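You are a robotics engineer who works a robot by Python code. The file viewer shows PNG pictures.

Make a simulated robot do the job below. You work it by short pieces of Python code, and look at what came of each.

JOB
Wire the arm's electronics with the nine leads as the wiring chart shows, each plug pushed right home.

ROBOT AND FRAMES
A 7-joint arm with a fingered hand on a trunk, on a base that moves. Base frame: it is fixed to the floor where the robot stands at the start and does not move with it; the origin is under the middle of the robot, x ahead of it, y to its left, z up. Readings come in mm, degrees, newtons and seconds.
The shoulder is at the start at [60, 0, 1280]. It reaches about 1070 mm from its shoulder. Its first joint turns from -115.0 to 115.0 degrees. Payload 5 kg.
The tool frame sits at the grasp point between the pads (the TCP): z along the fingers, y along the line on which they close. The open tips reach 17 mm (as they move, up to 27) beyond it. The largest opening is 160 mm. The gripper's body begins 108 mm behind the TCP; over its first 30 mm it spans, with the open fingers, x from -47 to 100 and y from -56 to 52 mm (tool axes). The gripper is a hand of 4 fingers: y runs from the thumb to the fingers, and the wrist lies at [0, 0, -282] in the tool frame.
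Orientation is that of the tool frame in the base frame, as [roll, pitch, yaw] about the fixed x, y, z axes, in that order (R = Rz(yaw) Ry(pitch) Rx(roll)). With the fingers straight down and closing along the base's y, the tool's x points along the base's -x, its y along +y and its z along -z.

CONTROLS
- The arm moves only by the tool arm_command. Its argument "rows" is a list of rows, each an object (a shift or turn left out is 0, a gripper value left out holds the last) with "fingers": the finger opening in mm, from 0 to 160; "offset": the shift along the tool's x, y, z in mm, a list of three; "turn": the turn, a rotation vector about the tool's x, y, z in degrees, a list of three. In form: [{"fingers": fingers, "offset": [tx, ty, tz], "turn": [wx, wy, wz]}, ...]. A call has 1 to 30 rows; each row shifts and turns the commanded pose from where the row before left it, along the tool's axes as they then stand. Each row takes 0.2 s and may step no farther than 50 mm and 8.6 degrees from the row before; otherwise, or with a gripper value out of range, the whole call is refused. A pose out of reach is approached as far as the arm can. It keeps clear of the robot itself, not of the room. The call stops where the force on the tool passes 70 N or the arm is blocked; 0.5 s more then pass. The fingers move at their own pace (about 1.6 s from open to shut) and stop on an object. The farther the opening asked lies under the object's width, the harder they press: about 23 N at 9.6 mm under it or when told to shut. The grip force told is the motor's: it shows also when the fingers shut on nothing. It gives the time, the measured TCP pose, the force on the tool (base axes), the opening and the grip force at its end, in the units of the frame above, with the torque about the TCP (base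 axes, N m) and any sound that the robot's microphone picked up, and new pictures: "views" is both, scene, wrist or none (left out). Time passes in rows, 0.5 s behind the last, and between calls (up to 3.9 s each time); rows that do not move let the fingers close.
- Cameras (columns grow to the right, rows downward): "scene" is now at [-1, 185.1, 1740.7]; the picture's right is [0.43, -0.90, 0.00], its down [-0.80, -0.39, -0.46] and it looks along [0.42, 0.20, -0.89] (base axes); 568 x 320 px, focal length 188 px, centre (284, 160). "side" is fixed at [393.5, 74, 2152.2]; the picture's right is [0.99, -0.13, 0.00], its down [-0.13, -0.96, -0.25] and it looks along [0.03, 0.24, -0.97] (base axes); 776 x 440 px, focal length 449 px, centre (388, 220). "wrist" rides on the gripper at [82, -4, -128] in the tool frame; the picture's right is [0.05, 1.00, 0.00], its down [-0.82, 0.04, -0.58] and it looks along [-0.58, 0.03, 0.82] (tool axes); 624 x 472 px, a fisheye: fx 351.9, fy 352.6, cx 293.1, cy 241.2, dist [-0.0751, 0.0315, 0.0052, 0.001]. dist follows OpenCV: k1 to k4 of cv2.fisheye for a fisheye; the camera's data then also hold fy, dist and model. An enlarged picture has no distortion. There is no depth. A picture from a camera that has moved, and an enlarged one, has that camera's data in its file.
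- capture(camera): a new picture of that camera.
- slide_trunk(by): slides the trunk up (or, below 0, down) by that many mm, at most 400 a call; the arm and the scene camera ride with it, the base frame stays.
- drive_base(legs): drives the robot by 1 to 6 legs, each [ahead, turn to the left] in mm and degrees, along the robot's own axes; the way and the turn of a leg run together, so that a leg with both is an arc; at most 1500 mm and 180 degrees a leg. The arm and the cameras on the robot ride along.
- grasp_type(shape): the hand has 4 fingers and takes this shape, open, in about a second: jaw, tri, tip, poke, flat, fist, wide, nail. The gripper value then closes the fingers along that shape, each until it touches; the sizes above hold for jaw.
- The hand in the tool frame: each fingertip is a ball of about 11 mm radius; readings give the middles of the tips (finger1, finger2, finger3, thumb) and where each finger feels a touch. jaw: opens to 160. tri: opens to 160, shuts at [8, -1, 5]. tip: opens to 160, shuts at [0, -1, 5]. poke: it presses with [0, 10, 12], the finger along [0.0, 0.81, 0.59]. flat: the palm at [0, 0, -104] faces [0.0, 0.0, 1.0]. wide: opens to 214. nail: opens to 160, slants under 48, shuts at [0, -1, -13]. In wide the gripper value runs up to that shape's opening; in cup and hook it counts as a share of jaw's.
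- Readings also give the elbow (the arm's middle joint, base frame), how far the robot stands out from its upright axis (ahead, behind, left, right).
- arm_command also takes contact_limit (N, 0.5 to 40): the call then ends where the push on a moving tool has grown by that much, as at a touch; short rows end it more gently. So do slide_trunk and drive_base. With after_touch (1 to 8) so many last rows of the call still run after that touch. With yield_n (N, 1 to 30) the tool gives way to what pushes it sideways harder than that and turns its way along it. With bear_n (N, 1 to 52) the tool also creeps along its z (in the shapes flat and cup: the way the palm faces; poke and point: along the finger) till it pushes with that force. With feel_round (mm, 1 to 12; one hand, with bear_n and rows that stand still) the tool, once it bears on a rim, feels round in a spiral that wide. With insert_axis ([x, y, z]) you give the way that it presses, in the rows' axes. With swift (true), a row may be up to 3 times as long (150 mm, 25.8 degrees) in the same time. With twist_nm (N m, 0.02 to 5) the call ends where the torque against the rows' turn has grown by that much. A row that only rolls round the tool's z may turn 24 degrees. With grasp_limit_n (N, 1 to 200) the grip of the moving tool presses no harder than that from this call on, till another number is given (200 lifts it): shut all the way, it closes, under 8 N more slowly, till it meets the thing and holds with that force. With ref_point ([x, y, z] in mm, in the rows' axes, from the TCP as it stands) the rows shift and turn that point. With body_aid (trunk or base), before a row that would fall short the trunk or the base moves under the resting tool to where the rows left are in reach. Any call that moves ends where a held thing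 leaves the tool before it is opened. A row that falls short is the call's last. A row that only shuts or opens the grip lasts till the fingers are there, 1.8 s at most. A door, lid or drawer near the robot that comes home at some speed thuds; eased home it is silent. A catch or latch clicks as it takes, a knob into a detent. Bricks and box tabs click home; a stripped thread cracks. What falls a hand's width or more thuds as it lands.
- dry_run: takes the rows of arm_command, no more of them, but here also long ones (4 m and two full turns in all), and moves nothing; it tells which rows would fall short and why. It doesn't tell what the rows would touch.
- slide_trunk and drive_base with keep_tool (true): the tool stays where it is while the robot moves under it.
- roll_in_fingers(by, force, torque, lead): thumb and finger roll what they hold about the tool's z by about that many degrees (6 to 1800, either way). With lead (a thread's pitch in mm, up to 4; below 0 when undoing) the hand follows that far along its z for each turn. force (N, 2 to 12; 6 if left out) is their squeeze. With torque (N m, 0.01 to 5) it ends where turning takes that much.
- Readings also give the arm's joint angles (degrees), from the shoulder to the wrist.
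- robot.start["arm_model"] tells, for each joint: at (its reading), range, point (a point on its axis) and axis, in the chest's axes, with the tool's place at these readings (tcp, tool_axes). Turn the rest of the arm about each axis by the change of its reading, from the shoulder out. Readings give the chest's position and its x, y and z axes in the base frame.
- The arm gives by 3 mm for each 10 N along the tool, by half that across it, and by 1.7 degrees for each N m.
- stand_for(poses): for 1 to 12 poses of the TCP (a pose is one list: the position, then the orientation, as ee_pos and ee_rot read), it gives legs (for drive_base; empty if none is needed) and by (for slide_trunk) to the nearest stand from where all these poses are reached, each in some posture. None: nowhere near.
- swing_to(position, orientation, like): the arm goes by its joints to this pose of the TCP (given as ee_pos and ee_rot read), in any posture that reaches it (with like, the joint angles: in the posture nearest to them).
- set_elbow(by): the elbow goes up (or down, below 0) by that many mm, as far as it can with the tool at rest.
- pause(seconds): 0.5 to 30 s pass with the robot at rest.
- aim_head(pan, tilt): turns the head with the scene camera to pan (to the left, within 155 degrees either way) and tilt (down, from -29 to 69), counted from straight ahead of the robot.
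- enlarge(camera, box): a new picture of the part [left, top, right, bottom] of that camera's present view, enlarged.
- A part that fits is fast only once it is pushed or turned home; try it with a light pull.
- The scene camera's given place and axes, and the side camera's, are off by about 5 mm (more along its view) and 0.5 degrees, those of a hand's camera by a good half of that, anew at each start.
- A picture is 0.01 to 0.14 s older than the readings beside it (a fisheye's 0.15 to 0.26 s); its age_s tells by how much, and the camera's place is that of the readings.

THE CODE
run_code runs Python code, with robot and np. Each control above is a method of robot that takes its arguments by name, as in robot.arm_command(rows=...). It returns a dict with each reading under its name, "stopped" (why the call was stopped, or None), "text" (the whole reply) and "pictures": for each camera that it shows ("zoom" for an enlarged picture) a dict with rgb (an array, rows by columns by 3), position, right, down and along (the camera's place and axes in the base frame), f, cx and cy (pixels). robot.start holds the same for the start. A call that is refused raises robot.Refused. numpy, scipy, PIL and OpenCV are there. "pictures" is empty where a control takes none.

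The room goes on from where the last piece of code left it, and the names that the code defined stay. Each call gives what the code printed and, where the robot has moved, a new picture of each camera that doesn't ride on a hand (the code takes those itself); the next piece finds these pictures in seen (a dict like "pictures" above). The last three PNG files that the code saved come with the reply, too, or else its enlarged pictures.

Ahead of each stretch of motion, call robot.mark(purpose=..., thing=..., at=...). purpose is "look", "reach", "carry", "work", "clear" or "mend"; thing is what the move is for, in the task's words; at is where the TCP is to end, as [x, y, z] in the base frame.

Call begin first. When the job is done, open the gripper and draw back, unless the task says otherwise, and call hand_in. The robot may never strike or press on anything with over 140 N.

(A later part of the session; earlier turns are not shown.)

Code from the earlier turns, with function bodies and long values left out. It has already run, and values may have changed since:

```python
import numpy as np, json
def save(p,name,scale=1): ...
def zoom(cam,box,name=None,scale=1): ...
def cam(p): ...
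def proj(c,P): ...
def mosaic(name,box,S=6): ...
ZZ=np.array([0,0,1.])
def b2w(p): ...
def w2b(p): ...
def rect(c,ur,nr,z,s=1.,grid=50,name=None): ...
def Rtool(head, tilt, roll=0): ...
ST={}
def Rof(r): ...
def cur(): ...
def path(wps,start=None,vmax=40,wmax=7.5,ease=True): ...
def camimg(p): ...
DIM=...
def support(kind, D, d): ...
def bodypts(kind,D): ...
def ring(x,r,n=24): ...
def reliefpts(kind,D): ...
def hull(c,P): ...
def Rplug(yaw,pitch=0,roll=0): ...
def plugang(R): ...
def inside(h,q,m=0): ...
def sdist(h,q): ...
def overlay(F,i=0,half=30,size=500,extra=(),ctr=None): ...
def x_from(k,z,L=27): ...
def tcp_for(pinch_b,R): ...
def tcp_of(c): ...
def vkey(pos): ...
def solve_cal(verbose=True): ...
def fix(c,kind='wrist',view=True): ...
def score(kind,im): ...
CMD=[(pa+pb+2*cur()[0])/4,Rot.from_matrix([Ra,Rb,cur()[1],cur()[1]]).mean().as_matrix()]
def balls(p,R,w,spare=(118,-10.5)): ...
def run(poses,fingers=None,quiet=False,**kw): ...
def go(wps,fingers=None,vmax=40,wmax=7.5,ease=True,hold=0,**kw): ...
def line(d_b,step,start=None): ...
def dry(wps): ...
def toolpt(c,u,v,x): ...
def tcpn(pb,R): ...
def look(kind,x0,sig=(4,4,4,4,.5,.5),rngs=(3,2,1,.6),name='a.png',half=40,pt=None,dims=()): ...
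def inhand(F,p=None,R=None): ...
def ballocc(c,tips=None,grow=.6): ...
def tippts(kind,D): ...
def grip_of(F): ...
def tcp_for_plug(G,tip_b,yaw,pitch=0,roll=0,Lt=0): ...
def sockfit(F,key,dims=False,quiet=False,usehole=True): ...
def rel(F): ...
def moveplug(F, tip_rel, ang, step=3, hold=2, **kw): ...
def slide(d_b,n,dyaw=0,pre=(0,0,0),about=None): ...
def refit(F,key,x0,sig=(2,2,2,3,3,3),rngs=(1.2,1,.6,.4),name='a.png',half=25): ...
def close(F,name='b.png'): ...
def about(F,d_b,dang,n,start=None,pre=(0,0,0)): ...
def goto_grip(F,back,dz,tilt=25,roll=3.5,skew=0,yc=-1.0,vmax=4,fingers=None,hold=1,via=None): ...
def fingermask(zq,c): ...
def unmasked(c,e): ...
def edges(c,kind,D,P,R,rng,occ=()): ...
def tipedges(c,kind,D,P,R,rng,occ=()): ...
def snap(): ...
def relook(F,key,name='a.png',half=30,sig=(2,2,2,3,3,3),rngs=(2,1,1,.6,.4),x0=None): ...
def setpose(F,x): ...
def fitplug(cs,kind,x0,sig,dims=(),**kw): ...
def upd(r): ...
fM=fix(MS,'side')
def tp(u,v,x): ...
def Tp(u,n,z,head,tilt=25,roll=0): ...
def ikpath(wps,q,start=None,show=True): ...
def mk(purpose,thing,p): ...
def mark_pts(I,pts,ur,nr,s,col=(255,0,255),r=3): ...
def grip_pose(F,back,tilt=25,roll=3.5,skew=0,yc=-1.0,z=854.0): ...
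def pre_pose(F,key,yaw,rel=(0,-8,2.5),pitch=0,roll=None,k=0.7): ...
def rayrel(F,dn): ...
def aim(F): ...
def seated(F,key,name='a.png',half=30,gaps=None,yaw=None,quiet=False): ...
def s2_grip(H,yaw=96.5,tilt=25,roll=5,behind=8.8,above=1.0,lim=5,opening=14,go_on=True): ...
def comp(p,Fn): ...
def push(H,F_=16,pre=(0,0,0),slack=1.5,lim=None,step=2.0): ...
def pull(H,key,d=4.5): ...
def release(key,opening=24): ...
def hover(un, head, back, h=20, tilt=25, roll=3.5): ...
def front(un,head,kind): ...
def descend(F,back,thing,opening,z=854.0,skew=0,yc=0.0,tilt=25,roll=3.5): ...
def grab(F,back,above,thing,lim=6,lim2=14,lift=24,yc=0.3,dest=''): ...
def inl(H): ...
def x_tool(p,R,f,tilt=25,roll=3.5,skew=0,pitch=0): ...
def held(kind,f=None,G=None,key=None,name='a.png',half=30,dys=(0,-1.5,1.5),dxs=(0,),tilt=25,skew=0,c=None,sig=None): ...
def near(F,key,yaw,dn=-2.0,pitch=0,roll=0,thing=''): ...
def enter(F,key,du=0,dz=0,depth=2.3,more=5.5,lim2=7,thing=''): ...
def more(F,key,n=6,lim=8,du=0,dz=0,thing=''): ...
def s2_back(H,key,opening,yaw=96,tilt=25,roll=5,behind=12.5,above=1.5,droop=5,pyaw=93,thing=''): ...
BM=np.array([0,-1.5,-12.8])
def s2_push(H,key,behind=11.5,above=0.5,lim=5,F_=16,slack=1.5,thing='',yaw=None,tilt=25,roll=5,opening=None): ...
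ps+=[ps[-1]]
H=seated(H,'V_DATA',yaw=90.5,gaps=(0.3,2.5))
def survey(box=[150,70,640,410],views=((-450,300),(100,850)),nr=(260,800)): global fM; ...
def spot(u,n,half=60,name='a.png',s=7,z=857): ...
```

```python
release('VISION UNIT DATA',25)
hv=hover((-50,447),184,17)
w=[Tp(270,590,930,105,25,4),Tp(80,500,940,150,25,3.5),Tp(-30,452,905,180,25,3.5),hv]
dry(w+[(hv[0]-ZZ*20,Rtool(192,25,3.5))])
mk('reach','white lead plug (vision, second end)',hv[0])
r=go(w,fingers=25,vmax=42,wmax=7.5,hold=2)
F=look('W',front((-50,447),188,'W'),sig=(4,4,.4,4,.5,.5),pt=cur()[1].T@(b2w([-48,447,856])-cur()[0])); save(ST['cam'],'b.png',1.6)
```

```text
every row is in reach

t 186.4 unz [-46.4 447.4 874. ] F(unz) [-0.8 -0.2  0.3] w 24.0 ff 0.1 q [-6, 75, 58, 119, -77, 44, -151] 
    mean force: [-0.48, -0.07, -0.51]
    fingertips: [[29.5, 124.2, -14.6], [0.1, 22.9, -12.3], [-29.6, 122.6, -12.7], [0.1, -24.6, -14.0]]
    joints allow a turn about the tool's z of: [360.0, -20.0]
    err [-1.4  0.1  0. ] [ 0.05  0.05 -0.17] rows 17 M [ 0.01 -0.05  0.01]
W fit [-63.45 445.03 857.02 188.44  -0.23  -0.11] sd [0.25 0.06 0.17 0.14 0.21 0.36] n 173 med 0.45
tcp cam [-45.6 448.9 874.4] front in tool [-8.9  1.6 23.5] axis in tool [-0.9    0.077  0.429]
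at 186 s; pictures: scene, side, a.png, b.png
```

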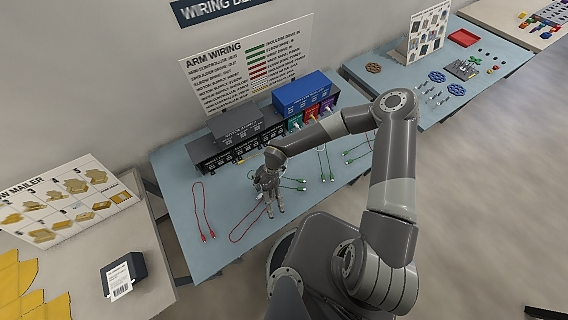

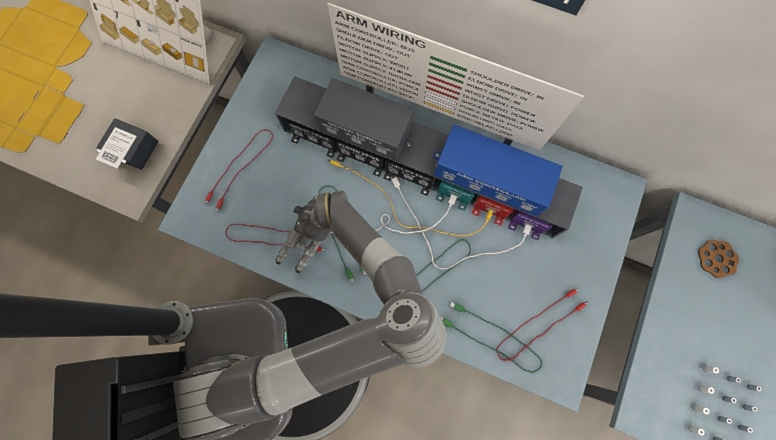

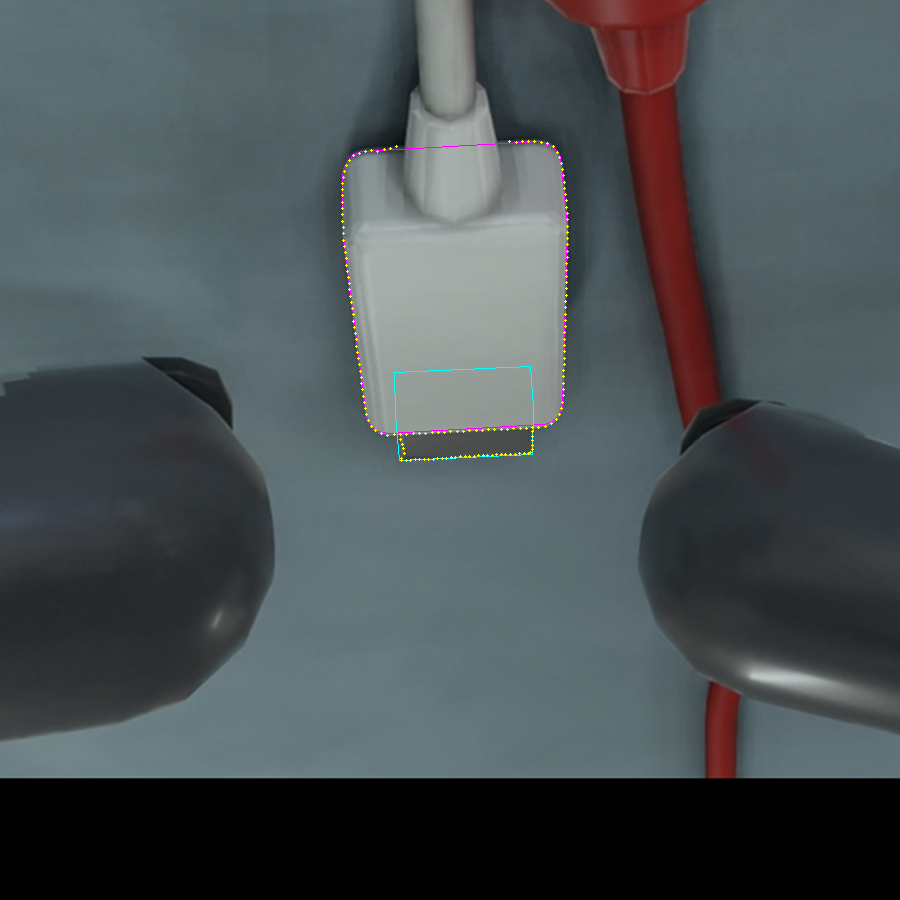

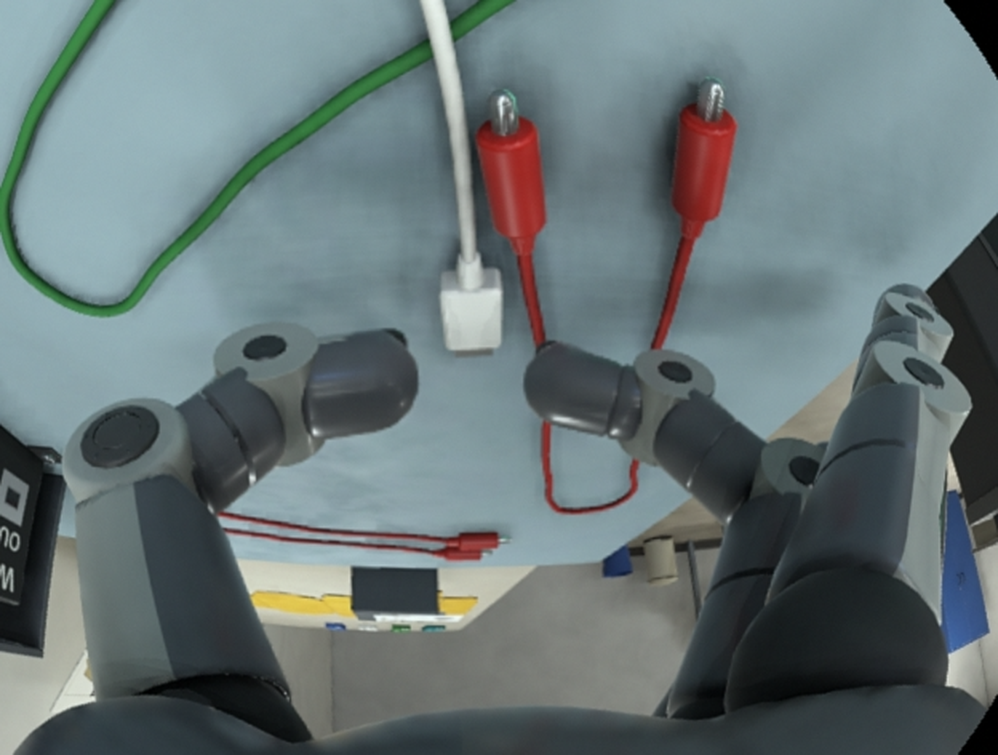

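```python
t,Rg=grip_pose(F,17,skew=-2,yc=3.5,z=857.3); a=F['R'][:,0].copy(); a[2]=0; rt=-np.cross(ZZ,a)
t2=t+rt*15; t3=t+rt*14-a*8-ZZ*2.6
mk('reach','white lead plug (vision, second end)',t3)
ps=path([(t+ZZ*6,Rg),(t,Rg)],tuple(CMD),5,3,False); ps+=path([(t2,Rg)],ps[-1],4,3,False); ps+=path([(t2-a*5-rt*1.5-ZZ*.7,Rg),(t3,Rg)],ps[-1],3.5,3,False); ps+=[ps[-1]]
r=run(ps,fingers=25,contact_limit=5)
x0=F['x'].copy(); x0[:3]+=w2b(rt*11); x0[3]-=2
c=snap(); rect(fix(c,view=False),(-100,0),(410,510),856,8,10,'b.png')
F=look('W',x0,sig=(4,4,.4,5,1,.5),rngs=(4,3,2,1,.6))
```

```text
t 189.0 unz [-38.8 466.3 856.3] F(unz) [-0.3  0.4 -0.2] w 24.0 ff 0.1 q [-8, 78, 57, 113, -76, 46, -158] 
    fingertips: [[29.5, 124.2, -14.6], [0.1, 22.9, -12.3], [-29.6, 122.6, -12.7], [0.1, -24.6, -14.0]]
    joints allow a turn about the tool's z of: [360.0, -10.0]
    err [1.8 1.8 1.8] [-0.03 -0.05 -0.17] rows 12 M [ 0.    0.01 -0.01]
W fit [-62.16 457.81 856.37 182.67  -1.29  -0.18] sd [0.41 0.08 0.22 0.19 0.25 0.36] n 143 med 0.49
tcp cam [-40.4 466.5 855.8] front in tool [-20.6   6.3   9.4] axis in tool [-0.897 -0.066  0.437]
at 189 s; pictures: scene, side, b.png, a.png
```

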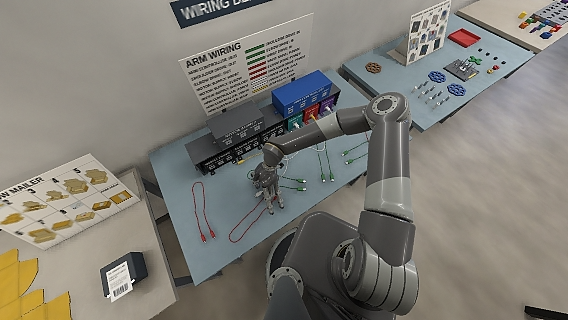

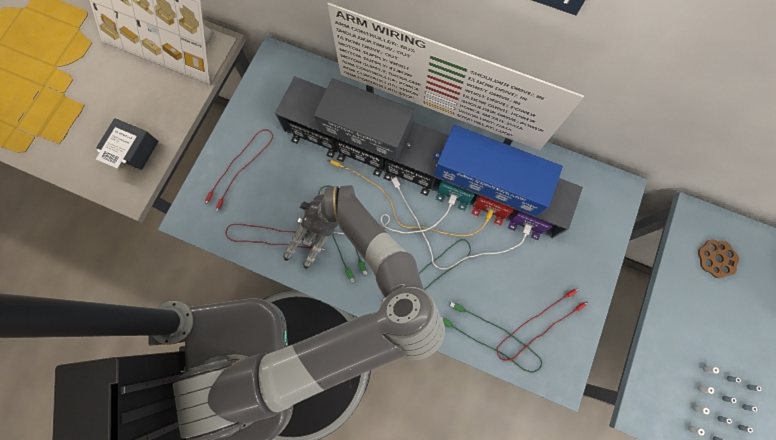

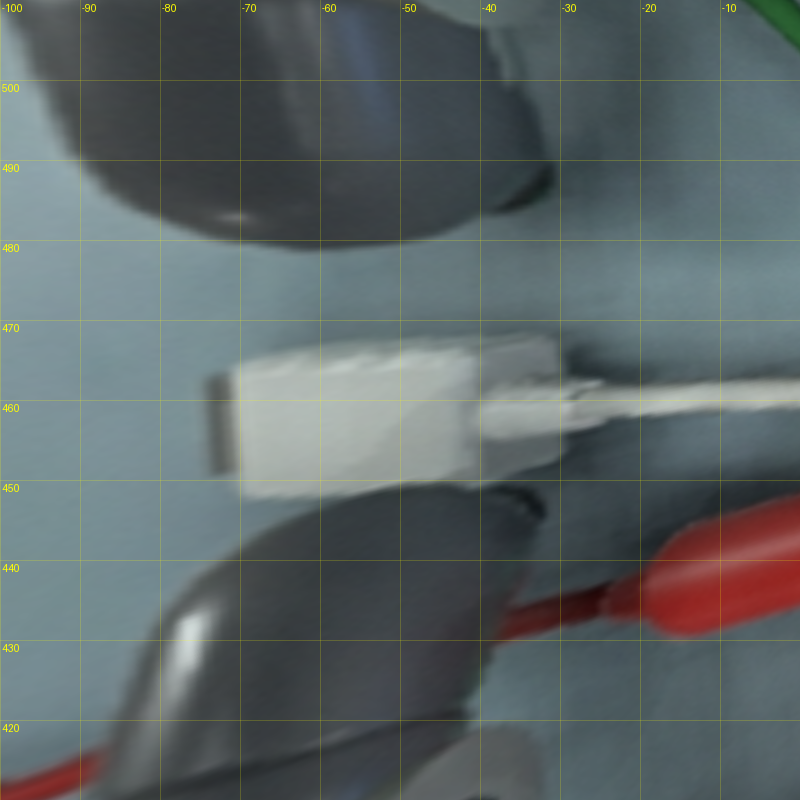

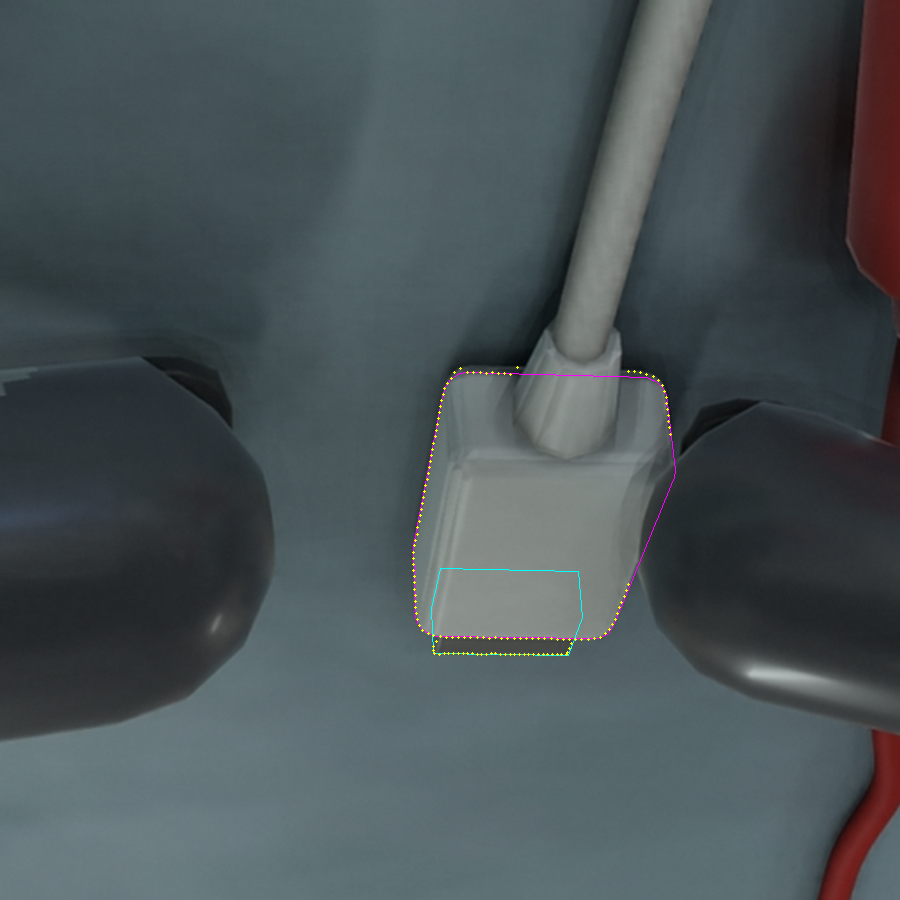

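```python
def grab(F,back,above,thing,lim=6,lim2=14,lift=24,yc=0.3,dest='',opening=None,turn=True,f=None,tilt=25,roll=3.5,skew=0):
    p,R=F['tcp']; a=F['R'][:,0].copy(); a[2]=0; d=F['P']-p
    l=np.cross(ZZ,a); yy=(R.T@(d-F['R'][:,0]*back))[1]
    sh=a*(d@a-back)+l*(yy-yc)+ZZ*((F['P'][2]-above)-p[2]); print('shift',w2b(sh).round(1))
    Rg=Rtool(F['x'][3]+skew,tilt,roll) if turn else CMD[1]
    mk('reach',thing,CMD[0]+sh); q=(CMD[0]+sh,Rg); q1=(CMD[0]+sh*[1,1,.2],Rg)
    ps=path([q1],tuple(CMD),4,4,False) if np.linalg.norm(sh[:2])>2 else []
    ps+=[q,q]
    r=run(ps,fingers=None if opening is None else [ST['gripper_width']]*(len(ps)-2)+[opening]*2,quiet=True,contact_limit=4); print('down',w2b(r['ee_pos']).round(1),w2b(r['contact_force']).round(1),r.get('touch'),r['stopped'])
    q=tuple(CMD); r=run([q],fingers=0,grasp_limit_n=lim,quiet=True); r=run([q],fingers=0,quiet=True); print('shut',r['gripper_width'],r['finger_force'],r['fingertips'],r.get('touch'))
    mk('carry',thing+dest,CMD[0]+ZZ*lift)
    r=run(line([0,0,10],5),fingers=0,quiet=True)
    ps=line([0,0,lift-10],7); r=run(ps+[ps[-1]],fingers=0,grasp_limit_n=lim2)
    t=np.radians(tilt); f=f or (-back*np.cos(t)-above*np.sin(t),-1,back*np.sin(t)-above*np.cos(t))
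    return held(F['kind'],f,dxs=(0,-1.5,1.5),tilt=tilt,skew=skew)
```

```text
at 189 s; pictures: none, as the robot has not moved
```

```python
F=grab(F,25,2.7,'white lead plug (vision, second end)',yc=2.5,opening=16,dest=' to ARM CONTROLLER VISION')
save(ST['cam'],'b.png',1.6)
```

```text
shift [ 3.1 -5.3 -2.2]
down [-37.6 459.5 853.6] [ 0.   0.4 -0.1] None stopped in row 4: the force on the tool changed by as much as was asked; the commanded pose now lies on the row's line, as far along as the tool got
shut 8.8 6.2 [[30.0, 116.6, -8.1], [-0.1, 15.5, -11.0], [-29.7, 107.3, -0.8], [-0.4, -18.2, -13.9]] [[33.7, 115.8, 0.0], [-4.5, 7.6, -2.6], None, [-3.4, -9.1, -2.0]]
t 194.4 unz [-36.8 458.6 875.3] F(unz) [ 0.3  0.2 -0.5] w 7.6 ff 13.9 q [-5, 76, 58, 117, -76, 46, -153] 
    fingertips: [[30.5, 105.2, 1.6], [-0.1, 15.5, -11.0], [-29.8, 94.9, 3.7], [0.1, -17.9, -12.1]]
    touch: [-, [-3.6, 8.1, -0.8], -, [-4.1, -8.9, -2.2]]
    joints allow a turn about the tool's z of: [360.0, -20.0]
    err [ 0.9 -0.9 -2.3] [-0.   0.1  0. ] rows 3 M [ 0.02 -0.01  0.02]
inl 90 x [ -62.3  460.3  878.9 -178.4   -0.2    1.3] Lc 6.7 front in tool [-25.4  -1.    8. ] axis in tool [-0.906 -0.017  0.422]
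at 194 s; pictures: scene, side, a.png, b.png
```

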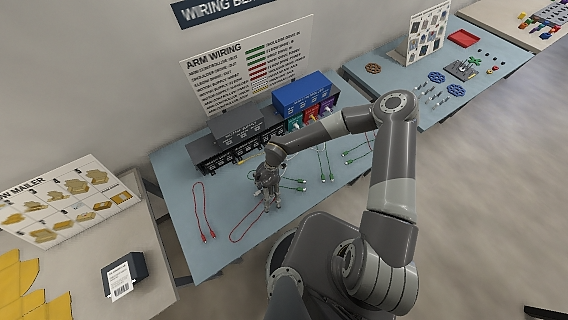

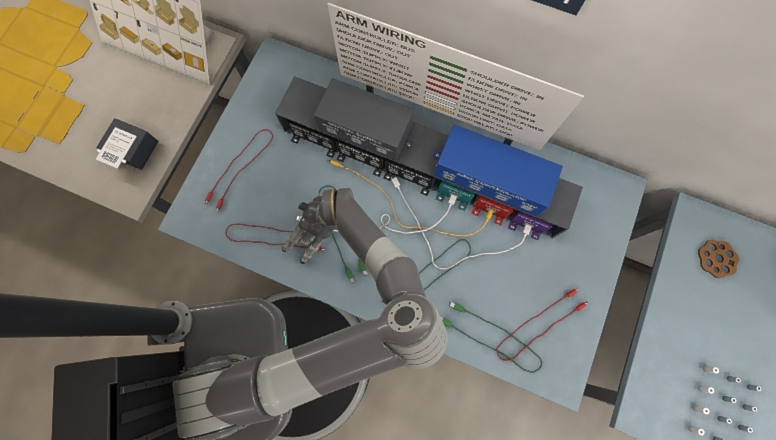

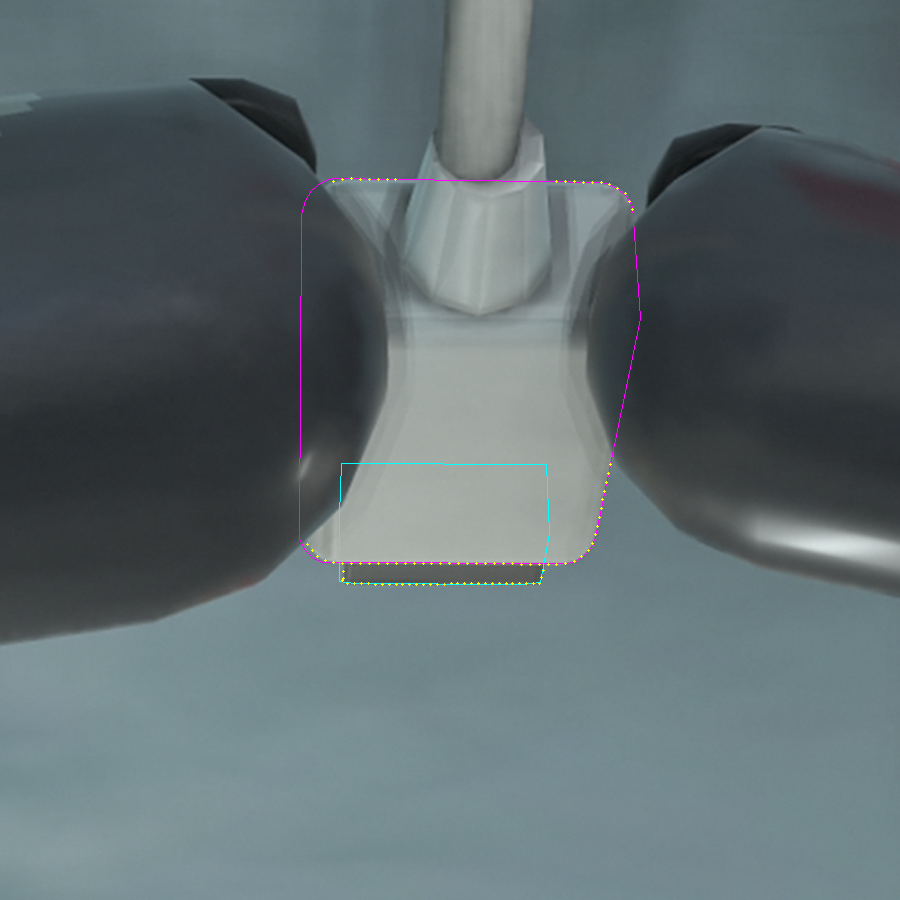

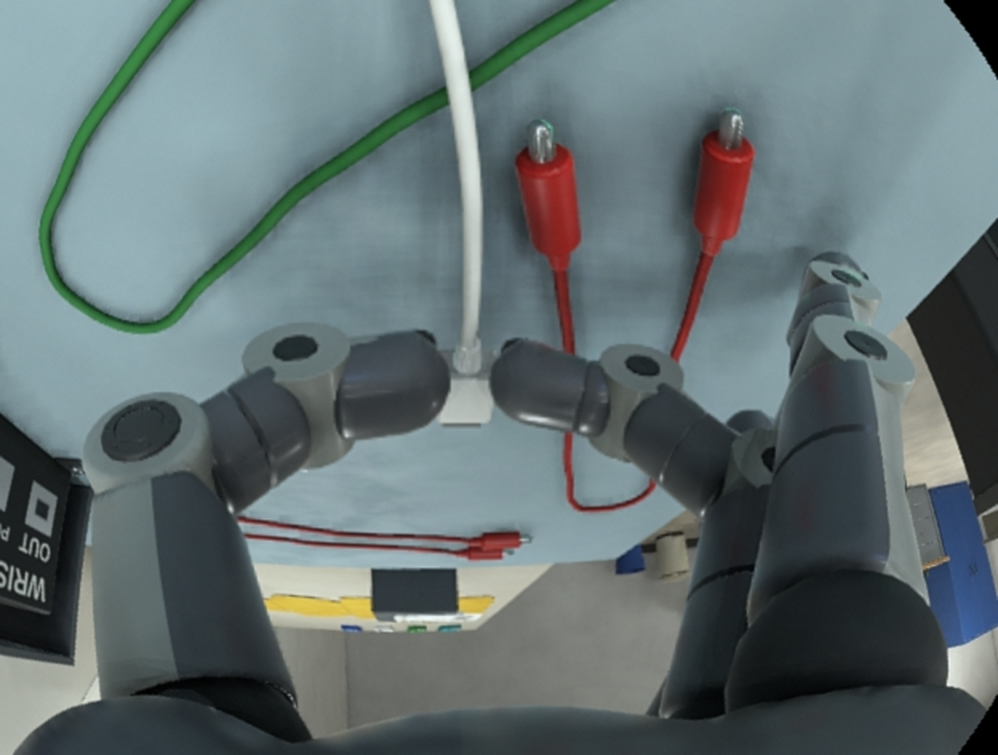

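```python
t,Rt=pre_pose(F,'VISION',95.3,(1.5,-9,4.8),roll=0,k=0.2)
w=[Tp(-5,465,965,170,25,3.5),Tp(190,515,1070,130,25,3.5),Tp(400,595,1050,100,25,3.5),(t+b2w([0,-12,6]),Rt),(t,Rt)]
print(w2b(t)); dry(w)
mk('carry','white lead plug to ARM CONTROLLER VISION',t)
G=grip_of(F)
r=go(w,fingers=0,vmax=36,wmax=6.5,hold=2)
F=held('W',G=G,key='VISION',dys=(0,1,-1)); save(ST['cam'],'b.png',1.6)
```

```text
[ 443.45105932  653.34675309 1013.06182367]
every row is in reach

t 199.0 unz [ 443.3  652.3 1011.8] F(unz) [-0.  -0.4 -1.6] w 7.5 ff 14.1 q [14, 69, 60, 78, -63, 51, -122] 
    mean force: [0.1, 0.0, 0.27]
    fingertips: [[30.5, 104.6, -0.6], [0.2, 13.7, -10.9], [-29.8, 94.9, 3.7], [0.1, -17.9, -12.1]]
    touch: [-, [-5.1, 7.1, -1.9], -, [-4.2, -10.2, -1.9]]
    joints allow a turn about the tool's z of: [360.0, -50.0]
    err [-0.1 -1.1 -1.3] [0.12 0.05 0.23] rows 22 M [ 0.03  0.04 -0.02]
inl 90 x [ 440.6  680.3 1016.3   95.9    1.     0.5] Lc 6.8 front in tool [-26.   -1.1   8. ] axis in tool [-0.913 -0.012  0.407]
socket VISION [ 440.35  696.66 1012.59   13.2     5.5 ] d [ 0.65 -1.02  1.3 ] n 62 med 0.35
tip-socket [-0.72 -7.38  3.84] axis at mouth [-1.48  3.97] body gap 16.33 ang [95.9  1.   0.5]
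finger3 gap to face 14.7
sight error u,z [-1.8   0.02] tip n -7.4
at 199 s; pictures: scene, side, a.png, b.png
```

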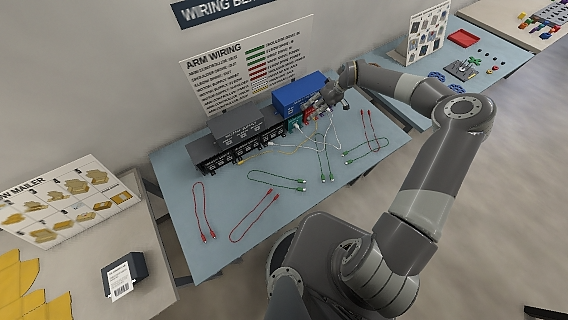

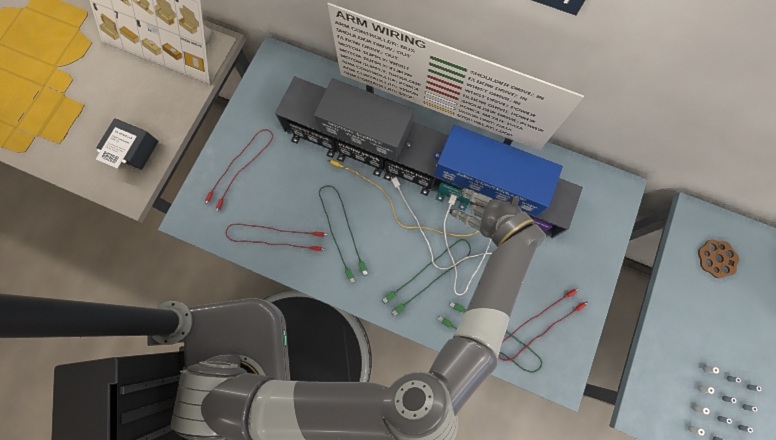

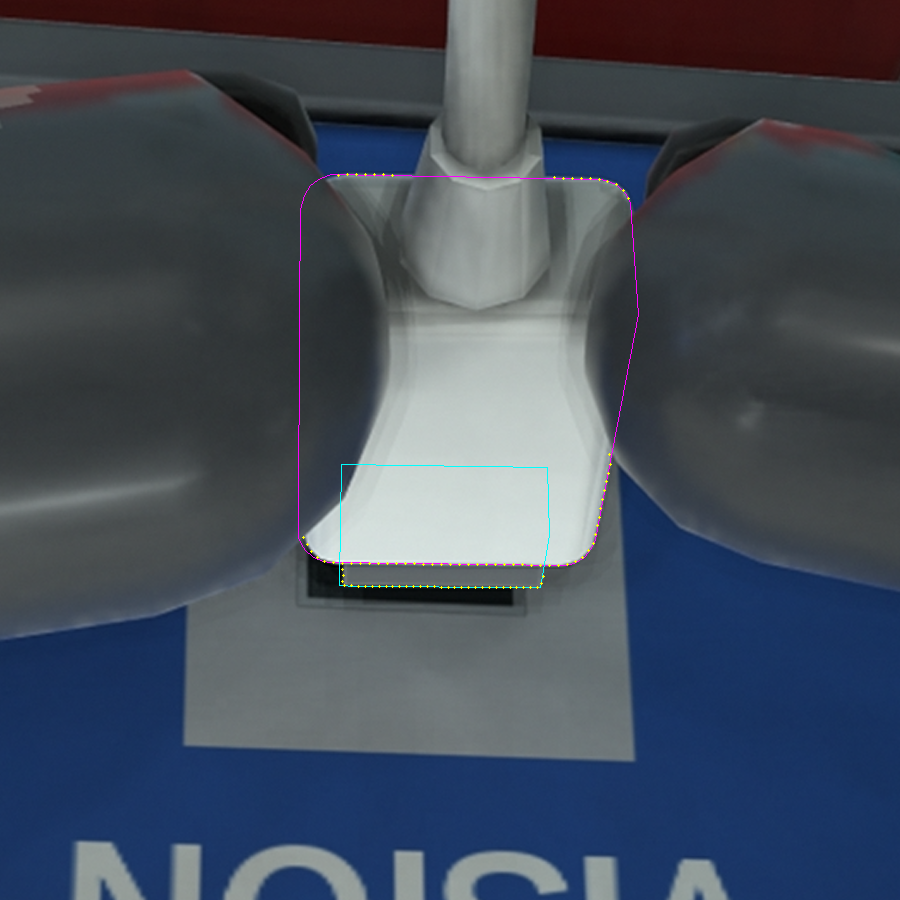

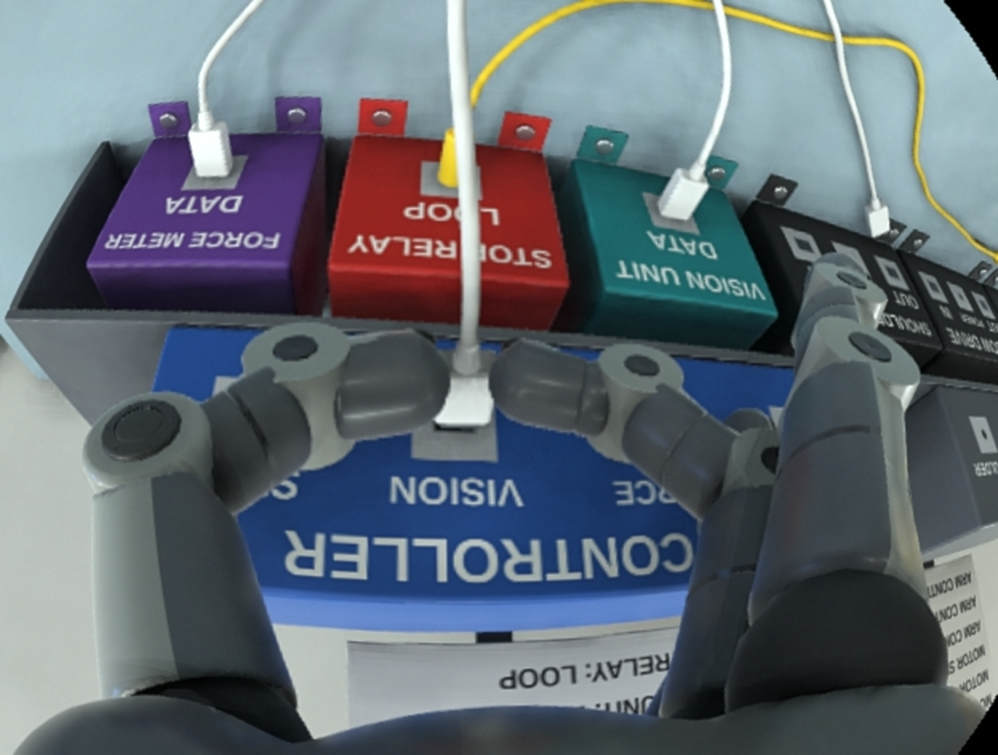

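```python
F=near(F,'VISION',95,dn=-1.5,thing='white lead plug to ARM CONTROLLER VISION')
```

```text
t 200.3 unz [ 443.7  658.3 1009.3] F(unz) [-0.7 -0.6 -0.7] w 7.5 ff 13.7 q [12, 69, 59, 77, -64, 51, -121] 
    mean force: [-0.05, 0.02, 0.04]
    fingertips: [[30.5, 104.6, -0.6], [0.2, 13.7, -10.9], [-29.8, 94.9, 3.7], [0.1, -17.9, -12.1]]
    touch: [-, [-4.5, 7.0, -2.3], -, [-5.5, -9.7, -2.5]]
    joints allow a turn about the tool's z of: [360.0, -50.0]
    err [-0.3 -0.8 -1.5] [0.31 0.17 0.1 ] rows 5 M [0.03 0.03 0.01]
inl 90 x [ 443.8  686.7 1012.6   94.9    0.2    0.1] Lc 6.9 front in tool [-26.1  -1.1   8. ] axis in tool [-0.914 -0.01   0.405]
socket VISION [ 441.99  696.62 1012.04   13.2     5.5 ] d [ 2.29 -1.06  0.75] n 59 med 0.3
tip-socket [ 1.01 -1.    0.57] axis at mouth [0.92 0.57] body gap 9.96 ang [94.9  0.2  0.1]
finger3 gap to face 6.5
sight error u,z [ 0.84 -0.18] tip n -1.0
at 200 s; pictures: scene, side, a.png, b.png
```

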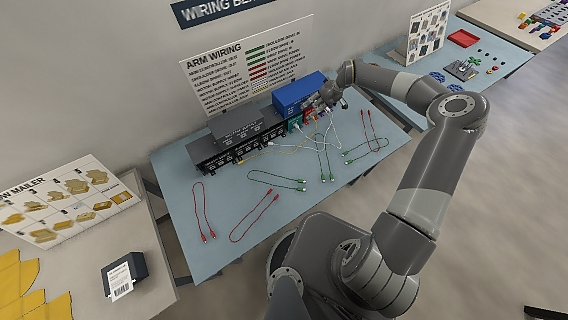

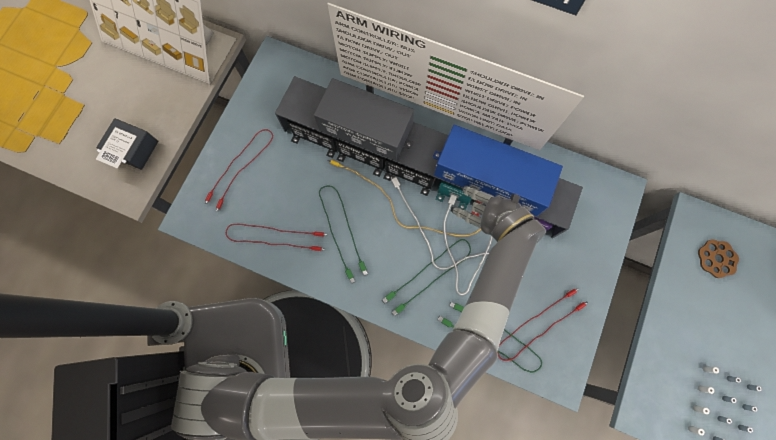

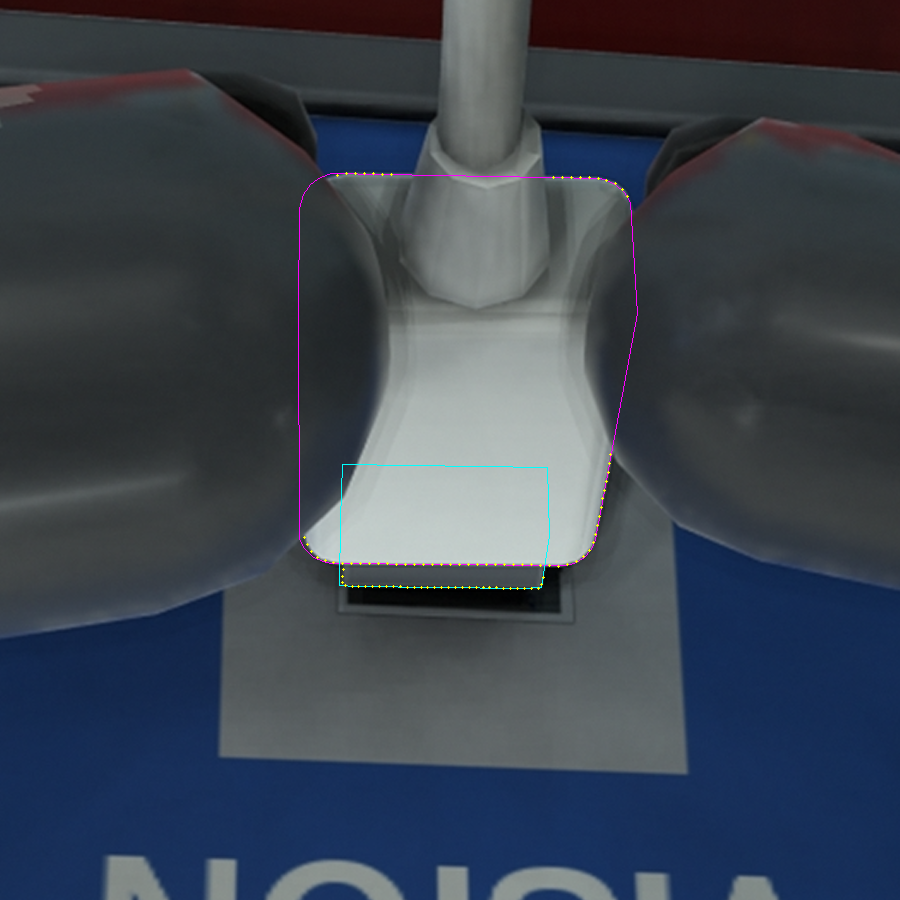

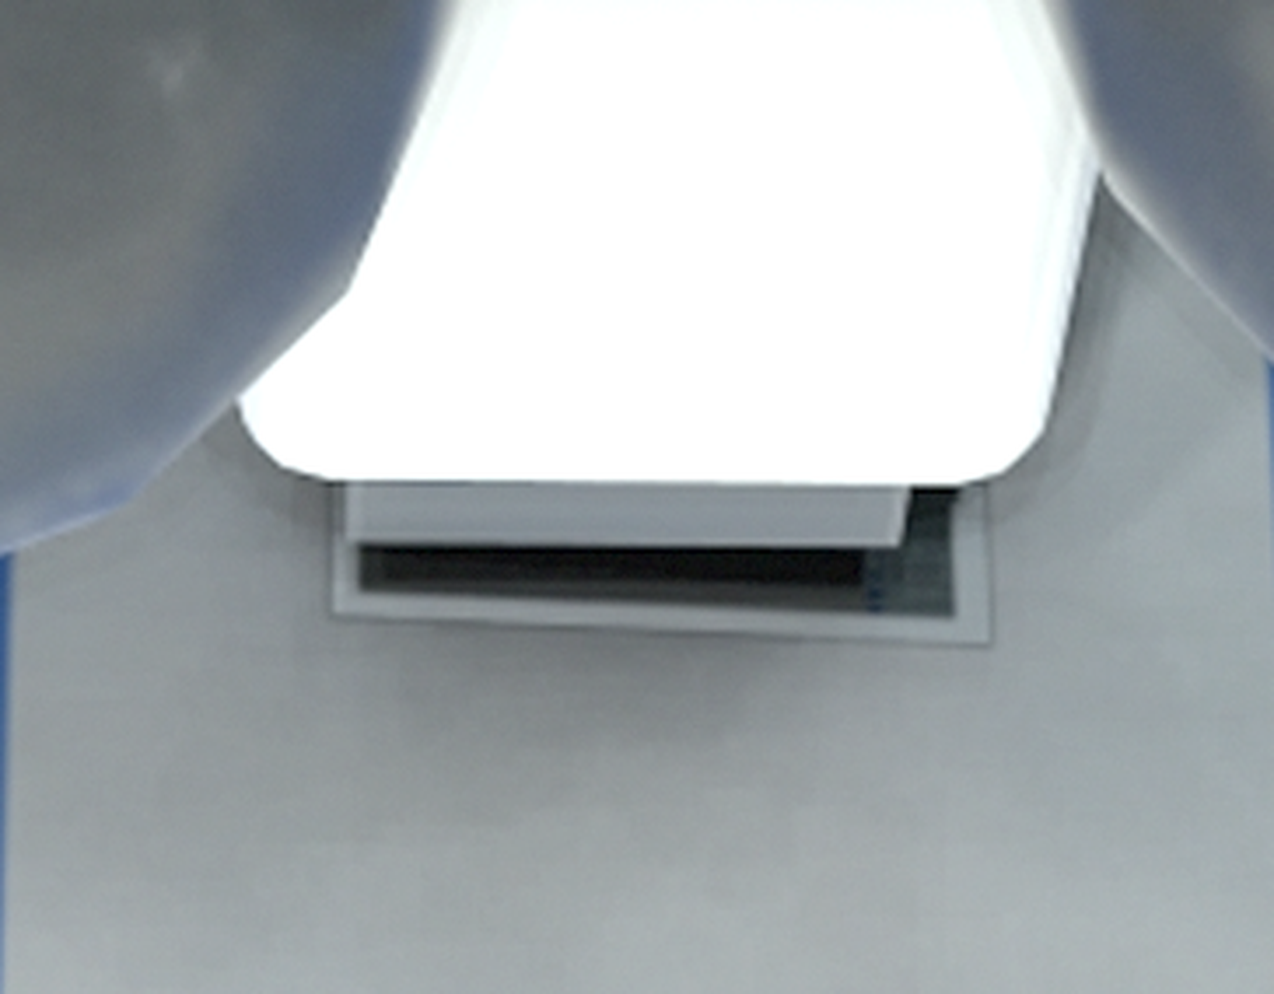

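```python
DIM['W'].update(Lt=7.0,Lc=6.8,ch=0.12); F['D'].update(Lt=7.0,Lc=6.8,ch=0.12)
def enter(F,key,du=0,dz=0,depth=2.0,more=5.5,lim2=8,thing='',lim1=3.5):
    d=-(w2b(F['P']+F['R'][:,0]*F['D']['Lt'])-F['S'])+[du,0,dz]; G=grip_of(F)
    mk('work',thing or 'plug into '+key,CMD[0]+b2w(d+[0,3,0])); print('to mouth',d.round(2))
    a=d*[1.15,.6,.9]; ps=line(a,1.3); ps+=line(d-a+[0,depth*.4,0],1.2,start=ps[-1]); ps+=line([0,depth*.6,0],1.2,start=ps[-1]); ps+=[ps[-1]]
    r=run(ps,fingers=0,contact_limit=lim1)
    F=held(F['kind'],G=G,key=key,dys=(0,)); close(F); return F
F=enter(F,'VISION',du=0.15,thing='white lead plug into ARM CONTROLLER VISION')
```

```text
to mouth [-1.03  2.99 -0.56]
t 201.9 unz [ 443.3  660.3 1008.3] F(unz) [0.5 0.7 1. ] w 7.5 ff 14.0 q [12, 69, 59, 76, -64, 51, -121] STOP:stopped in row 5: the force on the tool changed by as much as was asked; the commanded pose now lies on the row's line, as far along as the tool got
    fingertips: [[30.7, 106.1, 0.4], [0.2, 13.7, -10.9], [-29.8, 94.9, 3.7], [0.1, -17.9, -12.1]]
    touch: [-, [-5.6, 7.1, -1.7], -, [-3.9, -9.4, -2.2]]
    joints allow a turn about the tool's z of: [360.0, -50.0]
    stopped in row 5: the force on the tool changed by as much as was asked; the commanded pose now lies on the row's line, as far along as the tool got
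    err [ 0.4 -3.8 -1.9] [0.31 0.17 0.1 ] rows 6 M [ 0.01 -0.02  0.02]
inl 82 x [ 442.3  689.9 1011.3   95.7    1.1    0.6] Lc 7.9 front in tool [-26.7  -0.6   8.6] axis in tool [-0.92   0.002  0.391]
socket VISION [ 441.21  697.23 1011.33   13.2     5.5 ] d [ 1.52 -0.45  0.05] n 45 med 0.22
tip-socket [ 0.43 -0.31  0.14] axis at mouth [0.39 0.15] body gap 7.28 ang [95.7  1.1  0.6]
finger3 gap to face 4.8
sight error u,z [ 0.36 -0.28] tip n -0.3
at 202 s; pictures: scene, side, a.png, b.png
```

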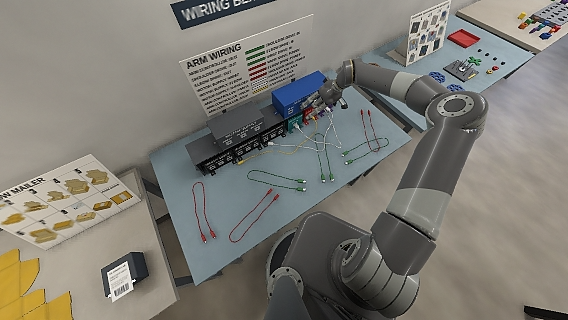

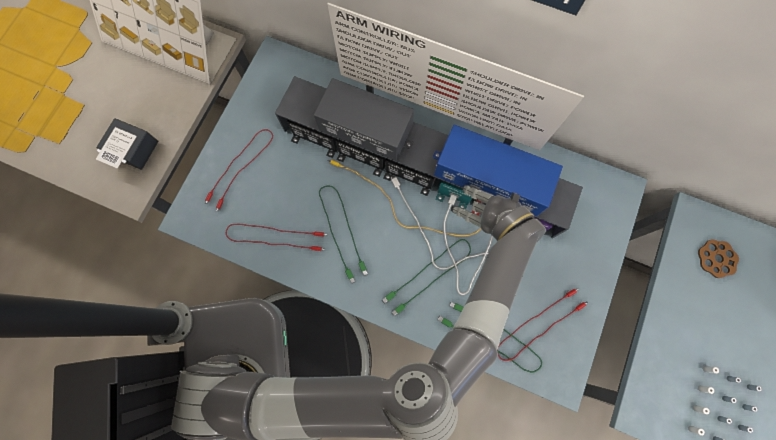

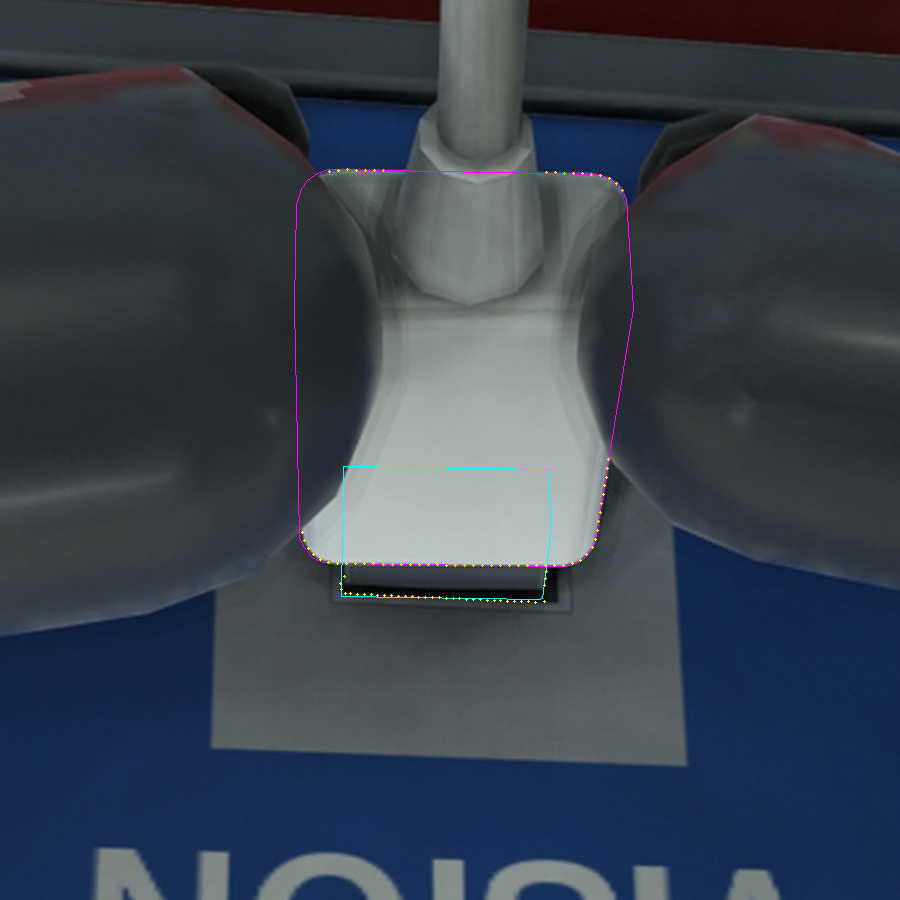

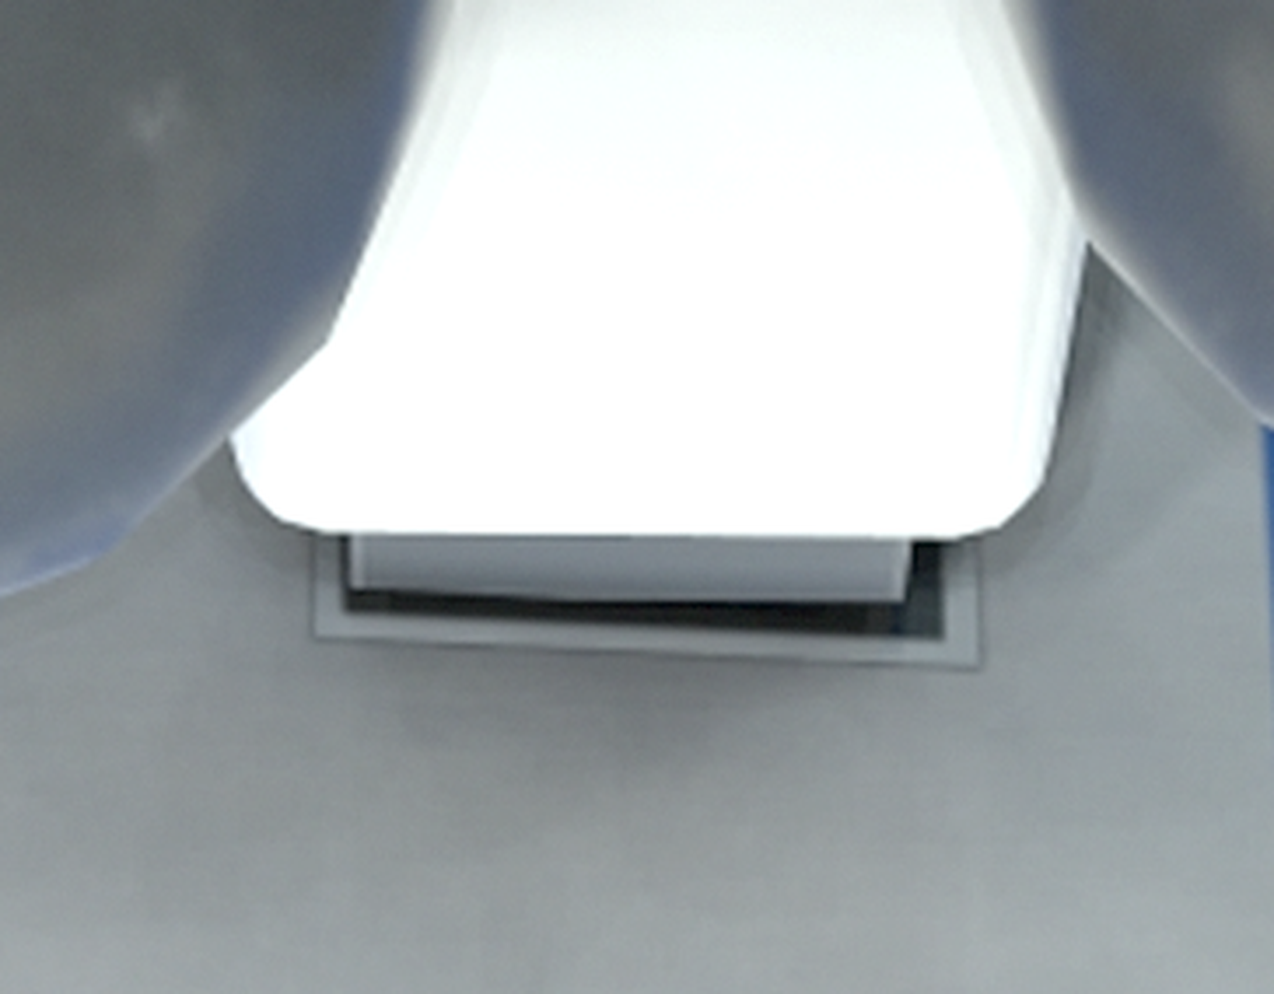

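```python
def more(F,key,n=6,lim=8,du=0,dz=0,thing='',gaps=None):
    G=grip_of(F); mk('work',thing or 'plug into '+key,CMD[0]+b2w([du,n-3.5,dz]))
    c=comp(CMD[0],lim); ps=line([du+c[0]*.5,1.2,dz],1.4); ps+=line([c[0]*.5,n-1.2,c[2]],1.4,start=ps[-1]); ps+=[ps[-1]]; r=run(ps,fingers=0,contact_limit=lim)
    H=seated(F,key,gaps=gaps); close(H); return H
H=more(F,'VISION',n=7,lim=8,du=-.3,thing='white lead plug into ARM CONTROLLER VISION',gaps=(3.5,5,6.5))
```

```text
t 203.8 unz [ 444.2  664.  1008.4] F(unz) [ 1.1 -3.6  0.4] w 7.0 ff 14.0 q [11, 69, 58, 76, -64, 51, -121] STOP:stopped in row 7: the force on the tool changed by as much as was asked; the commanded pose now lies on the row's line, as far along as the tool got
    fingertips: [[30.7, 106.1, 0.4], [0.2, 13.7, -10.9], [-29.8, 94.9, 3.7], [0.1, -17.9, -12.1]]
    touch: [-, [-5.0, 6.1, -1.8], -, [-2.4, -9.8, -1.6]]
    joints allow a turn about the tool's z of: [360.0, -50.0]
    stopped in row 7: the force on the tool changed by as much as was asked; the commanded pose now lies on the row's line, as far along as the tool got
    err [ 2.3 -3.3 -0.3] [0. 0. 0.] rows 8 M [-0.01 -0.01 -0.02]
inliers 62 front in tool [-27.1  -0.2   8.6] rear in tool [-1.4 -0.5 -1.6]
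tip-socket [-0.16  2.18  0.02] axis at mouth [ 0.08 -0.08] body gap 4.77 ang [96.1  2.6  1.3]
finger3 gap to face 2.5
at 204 s; pictures: scene, side, a.png, b.png
```

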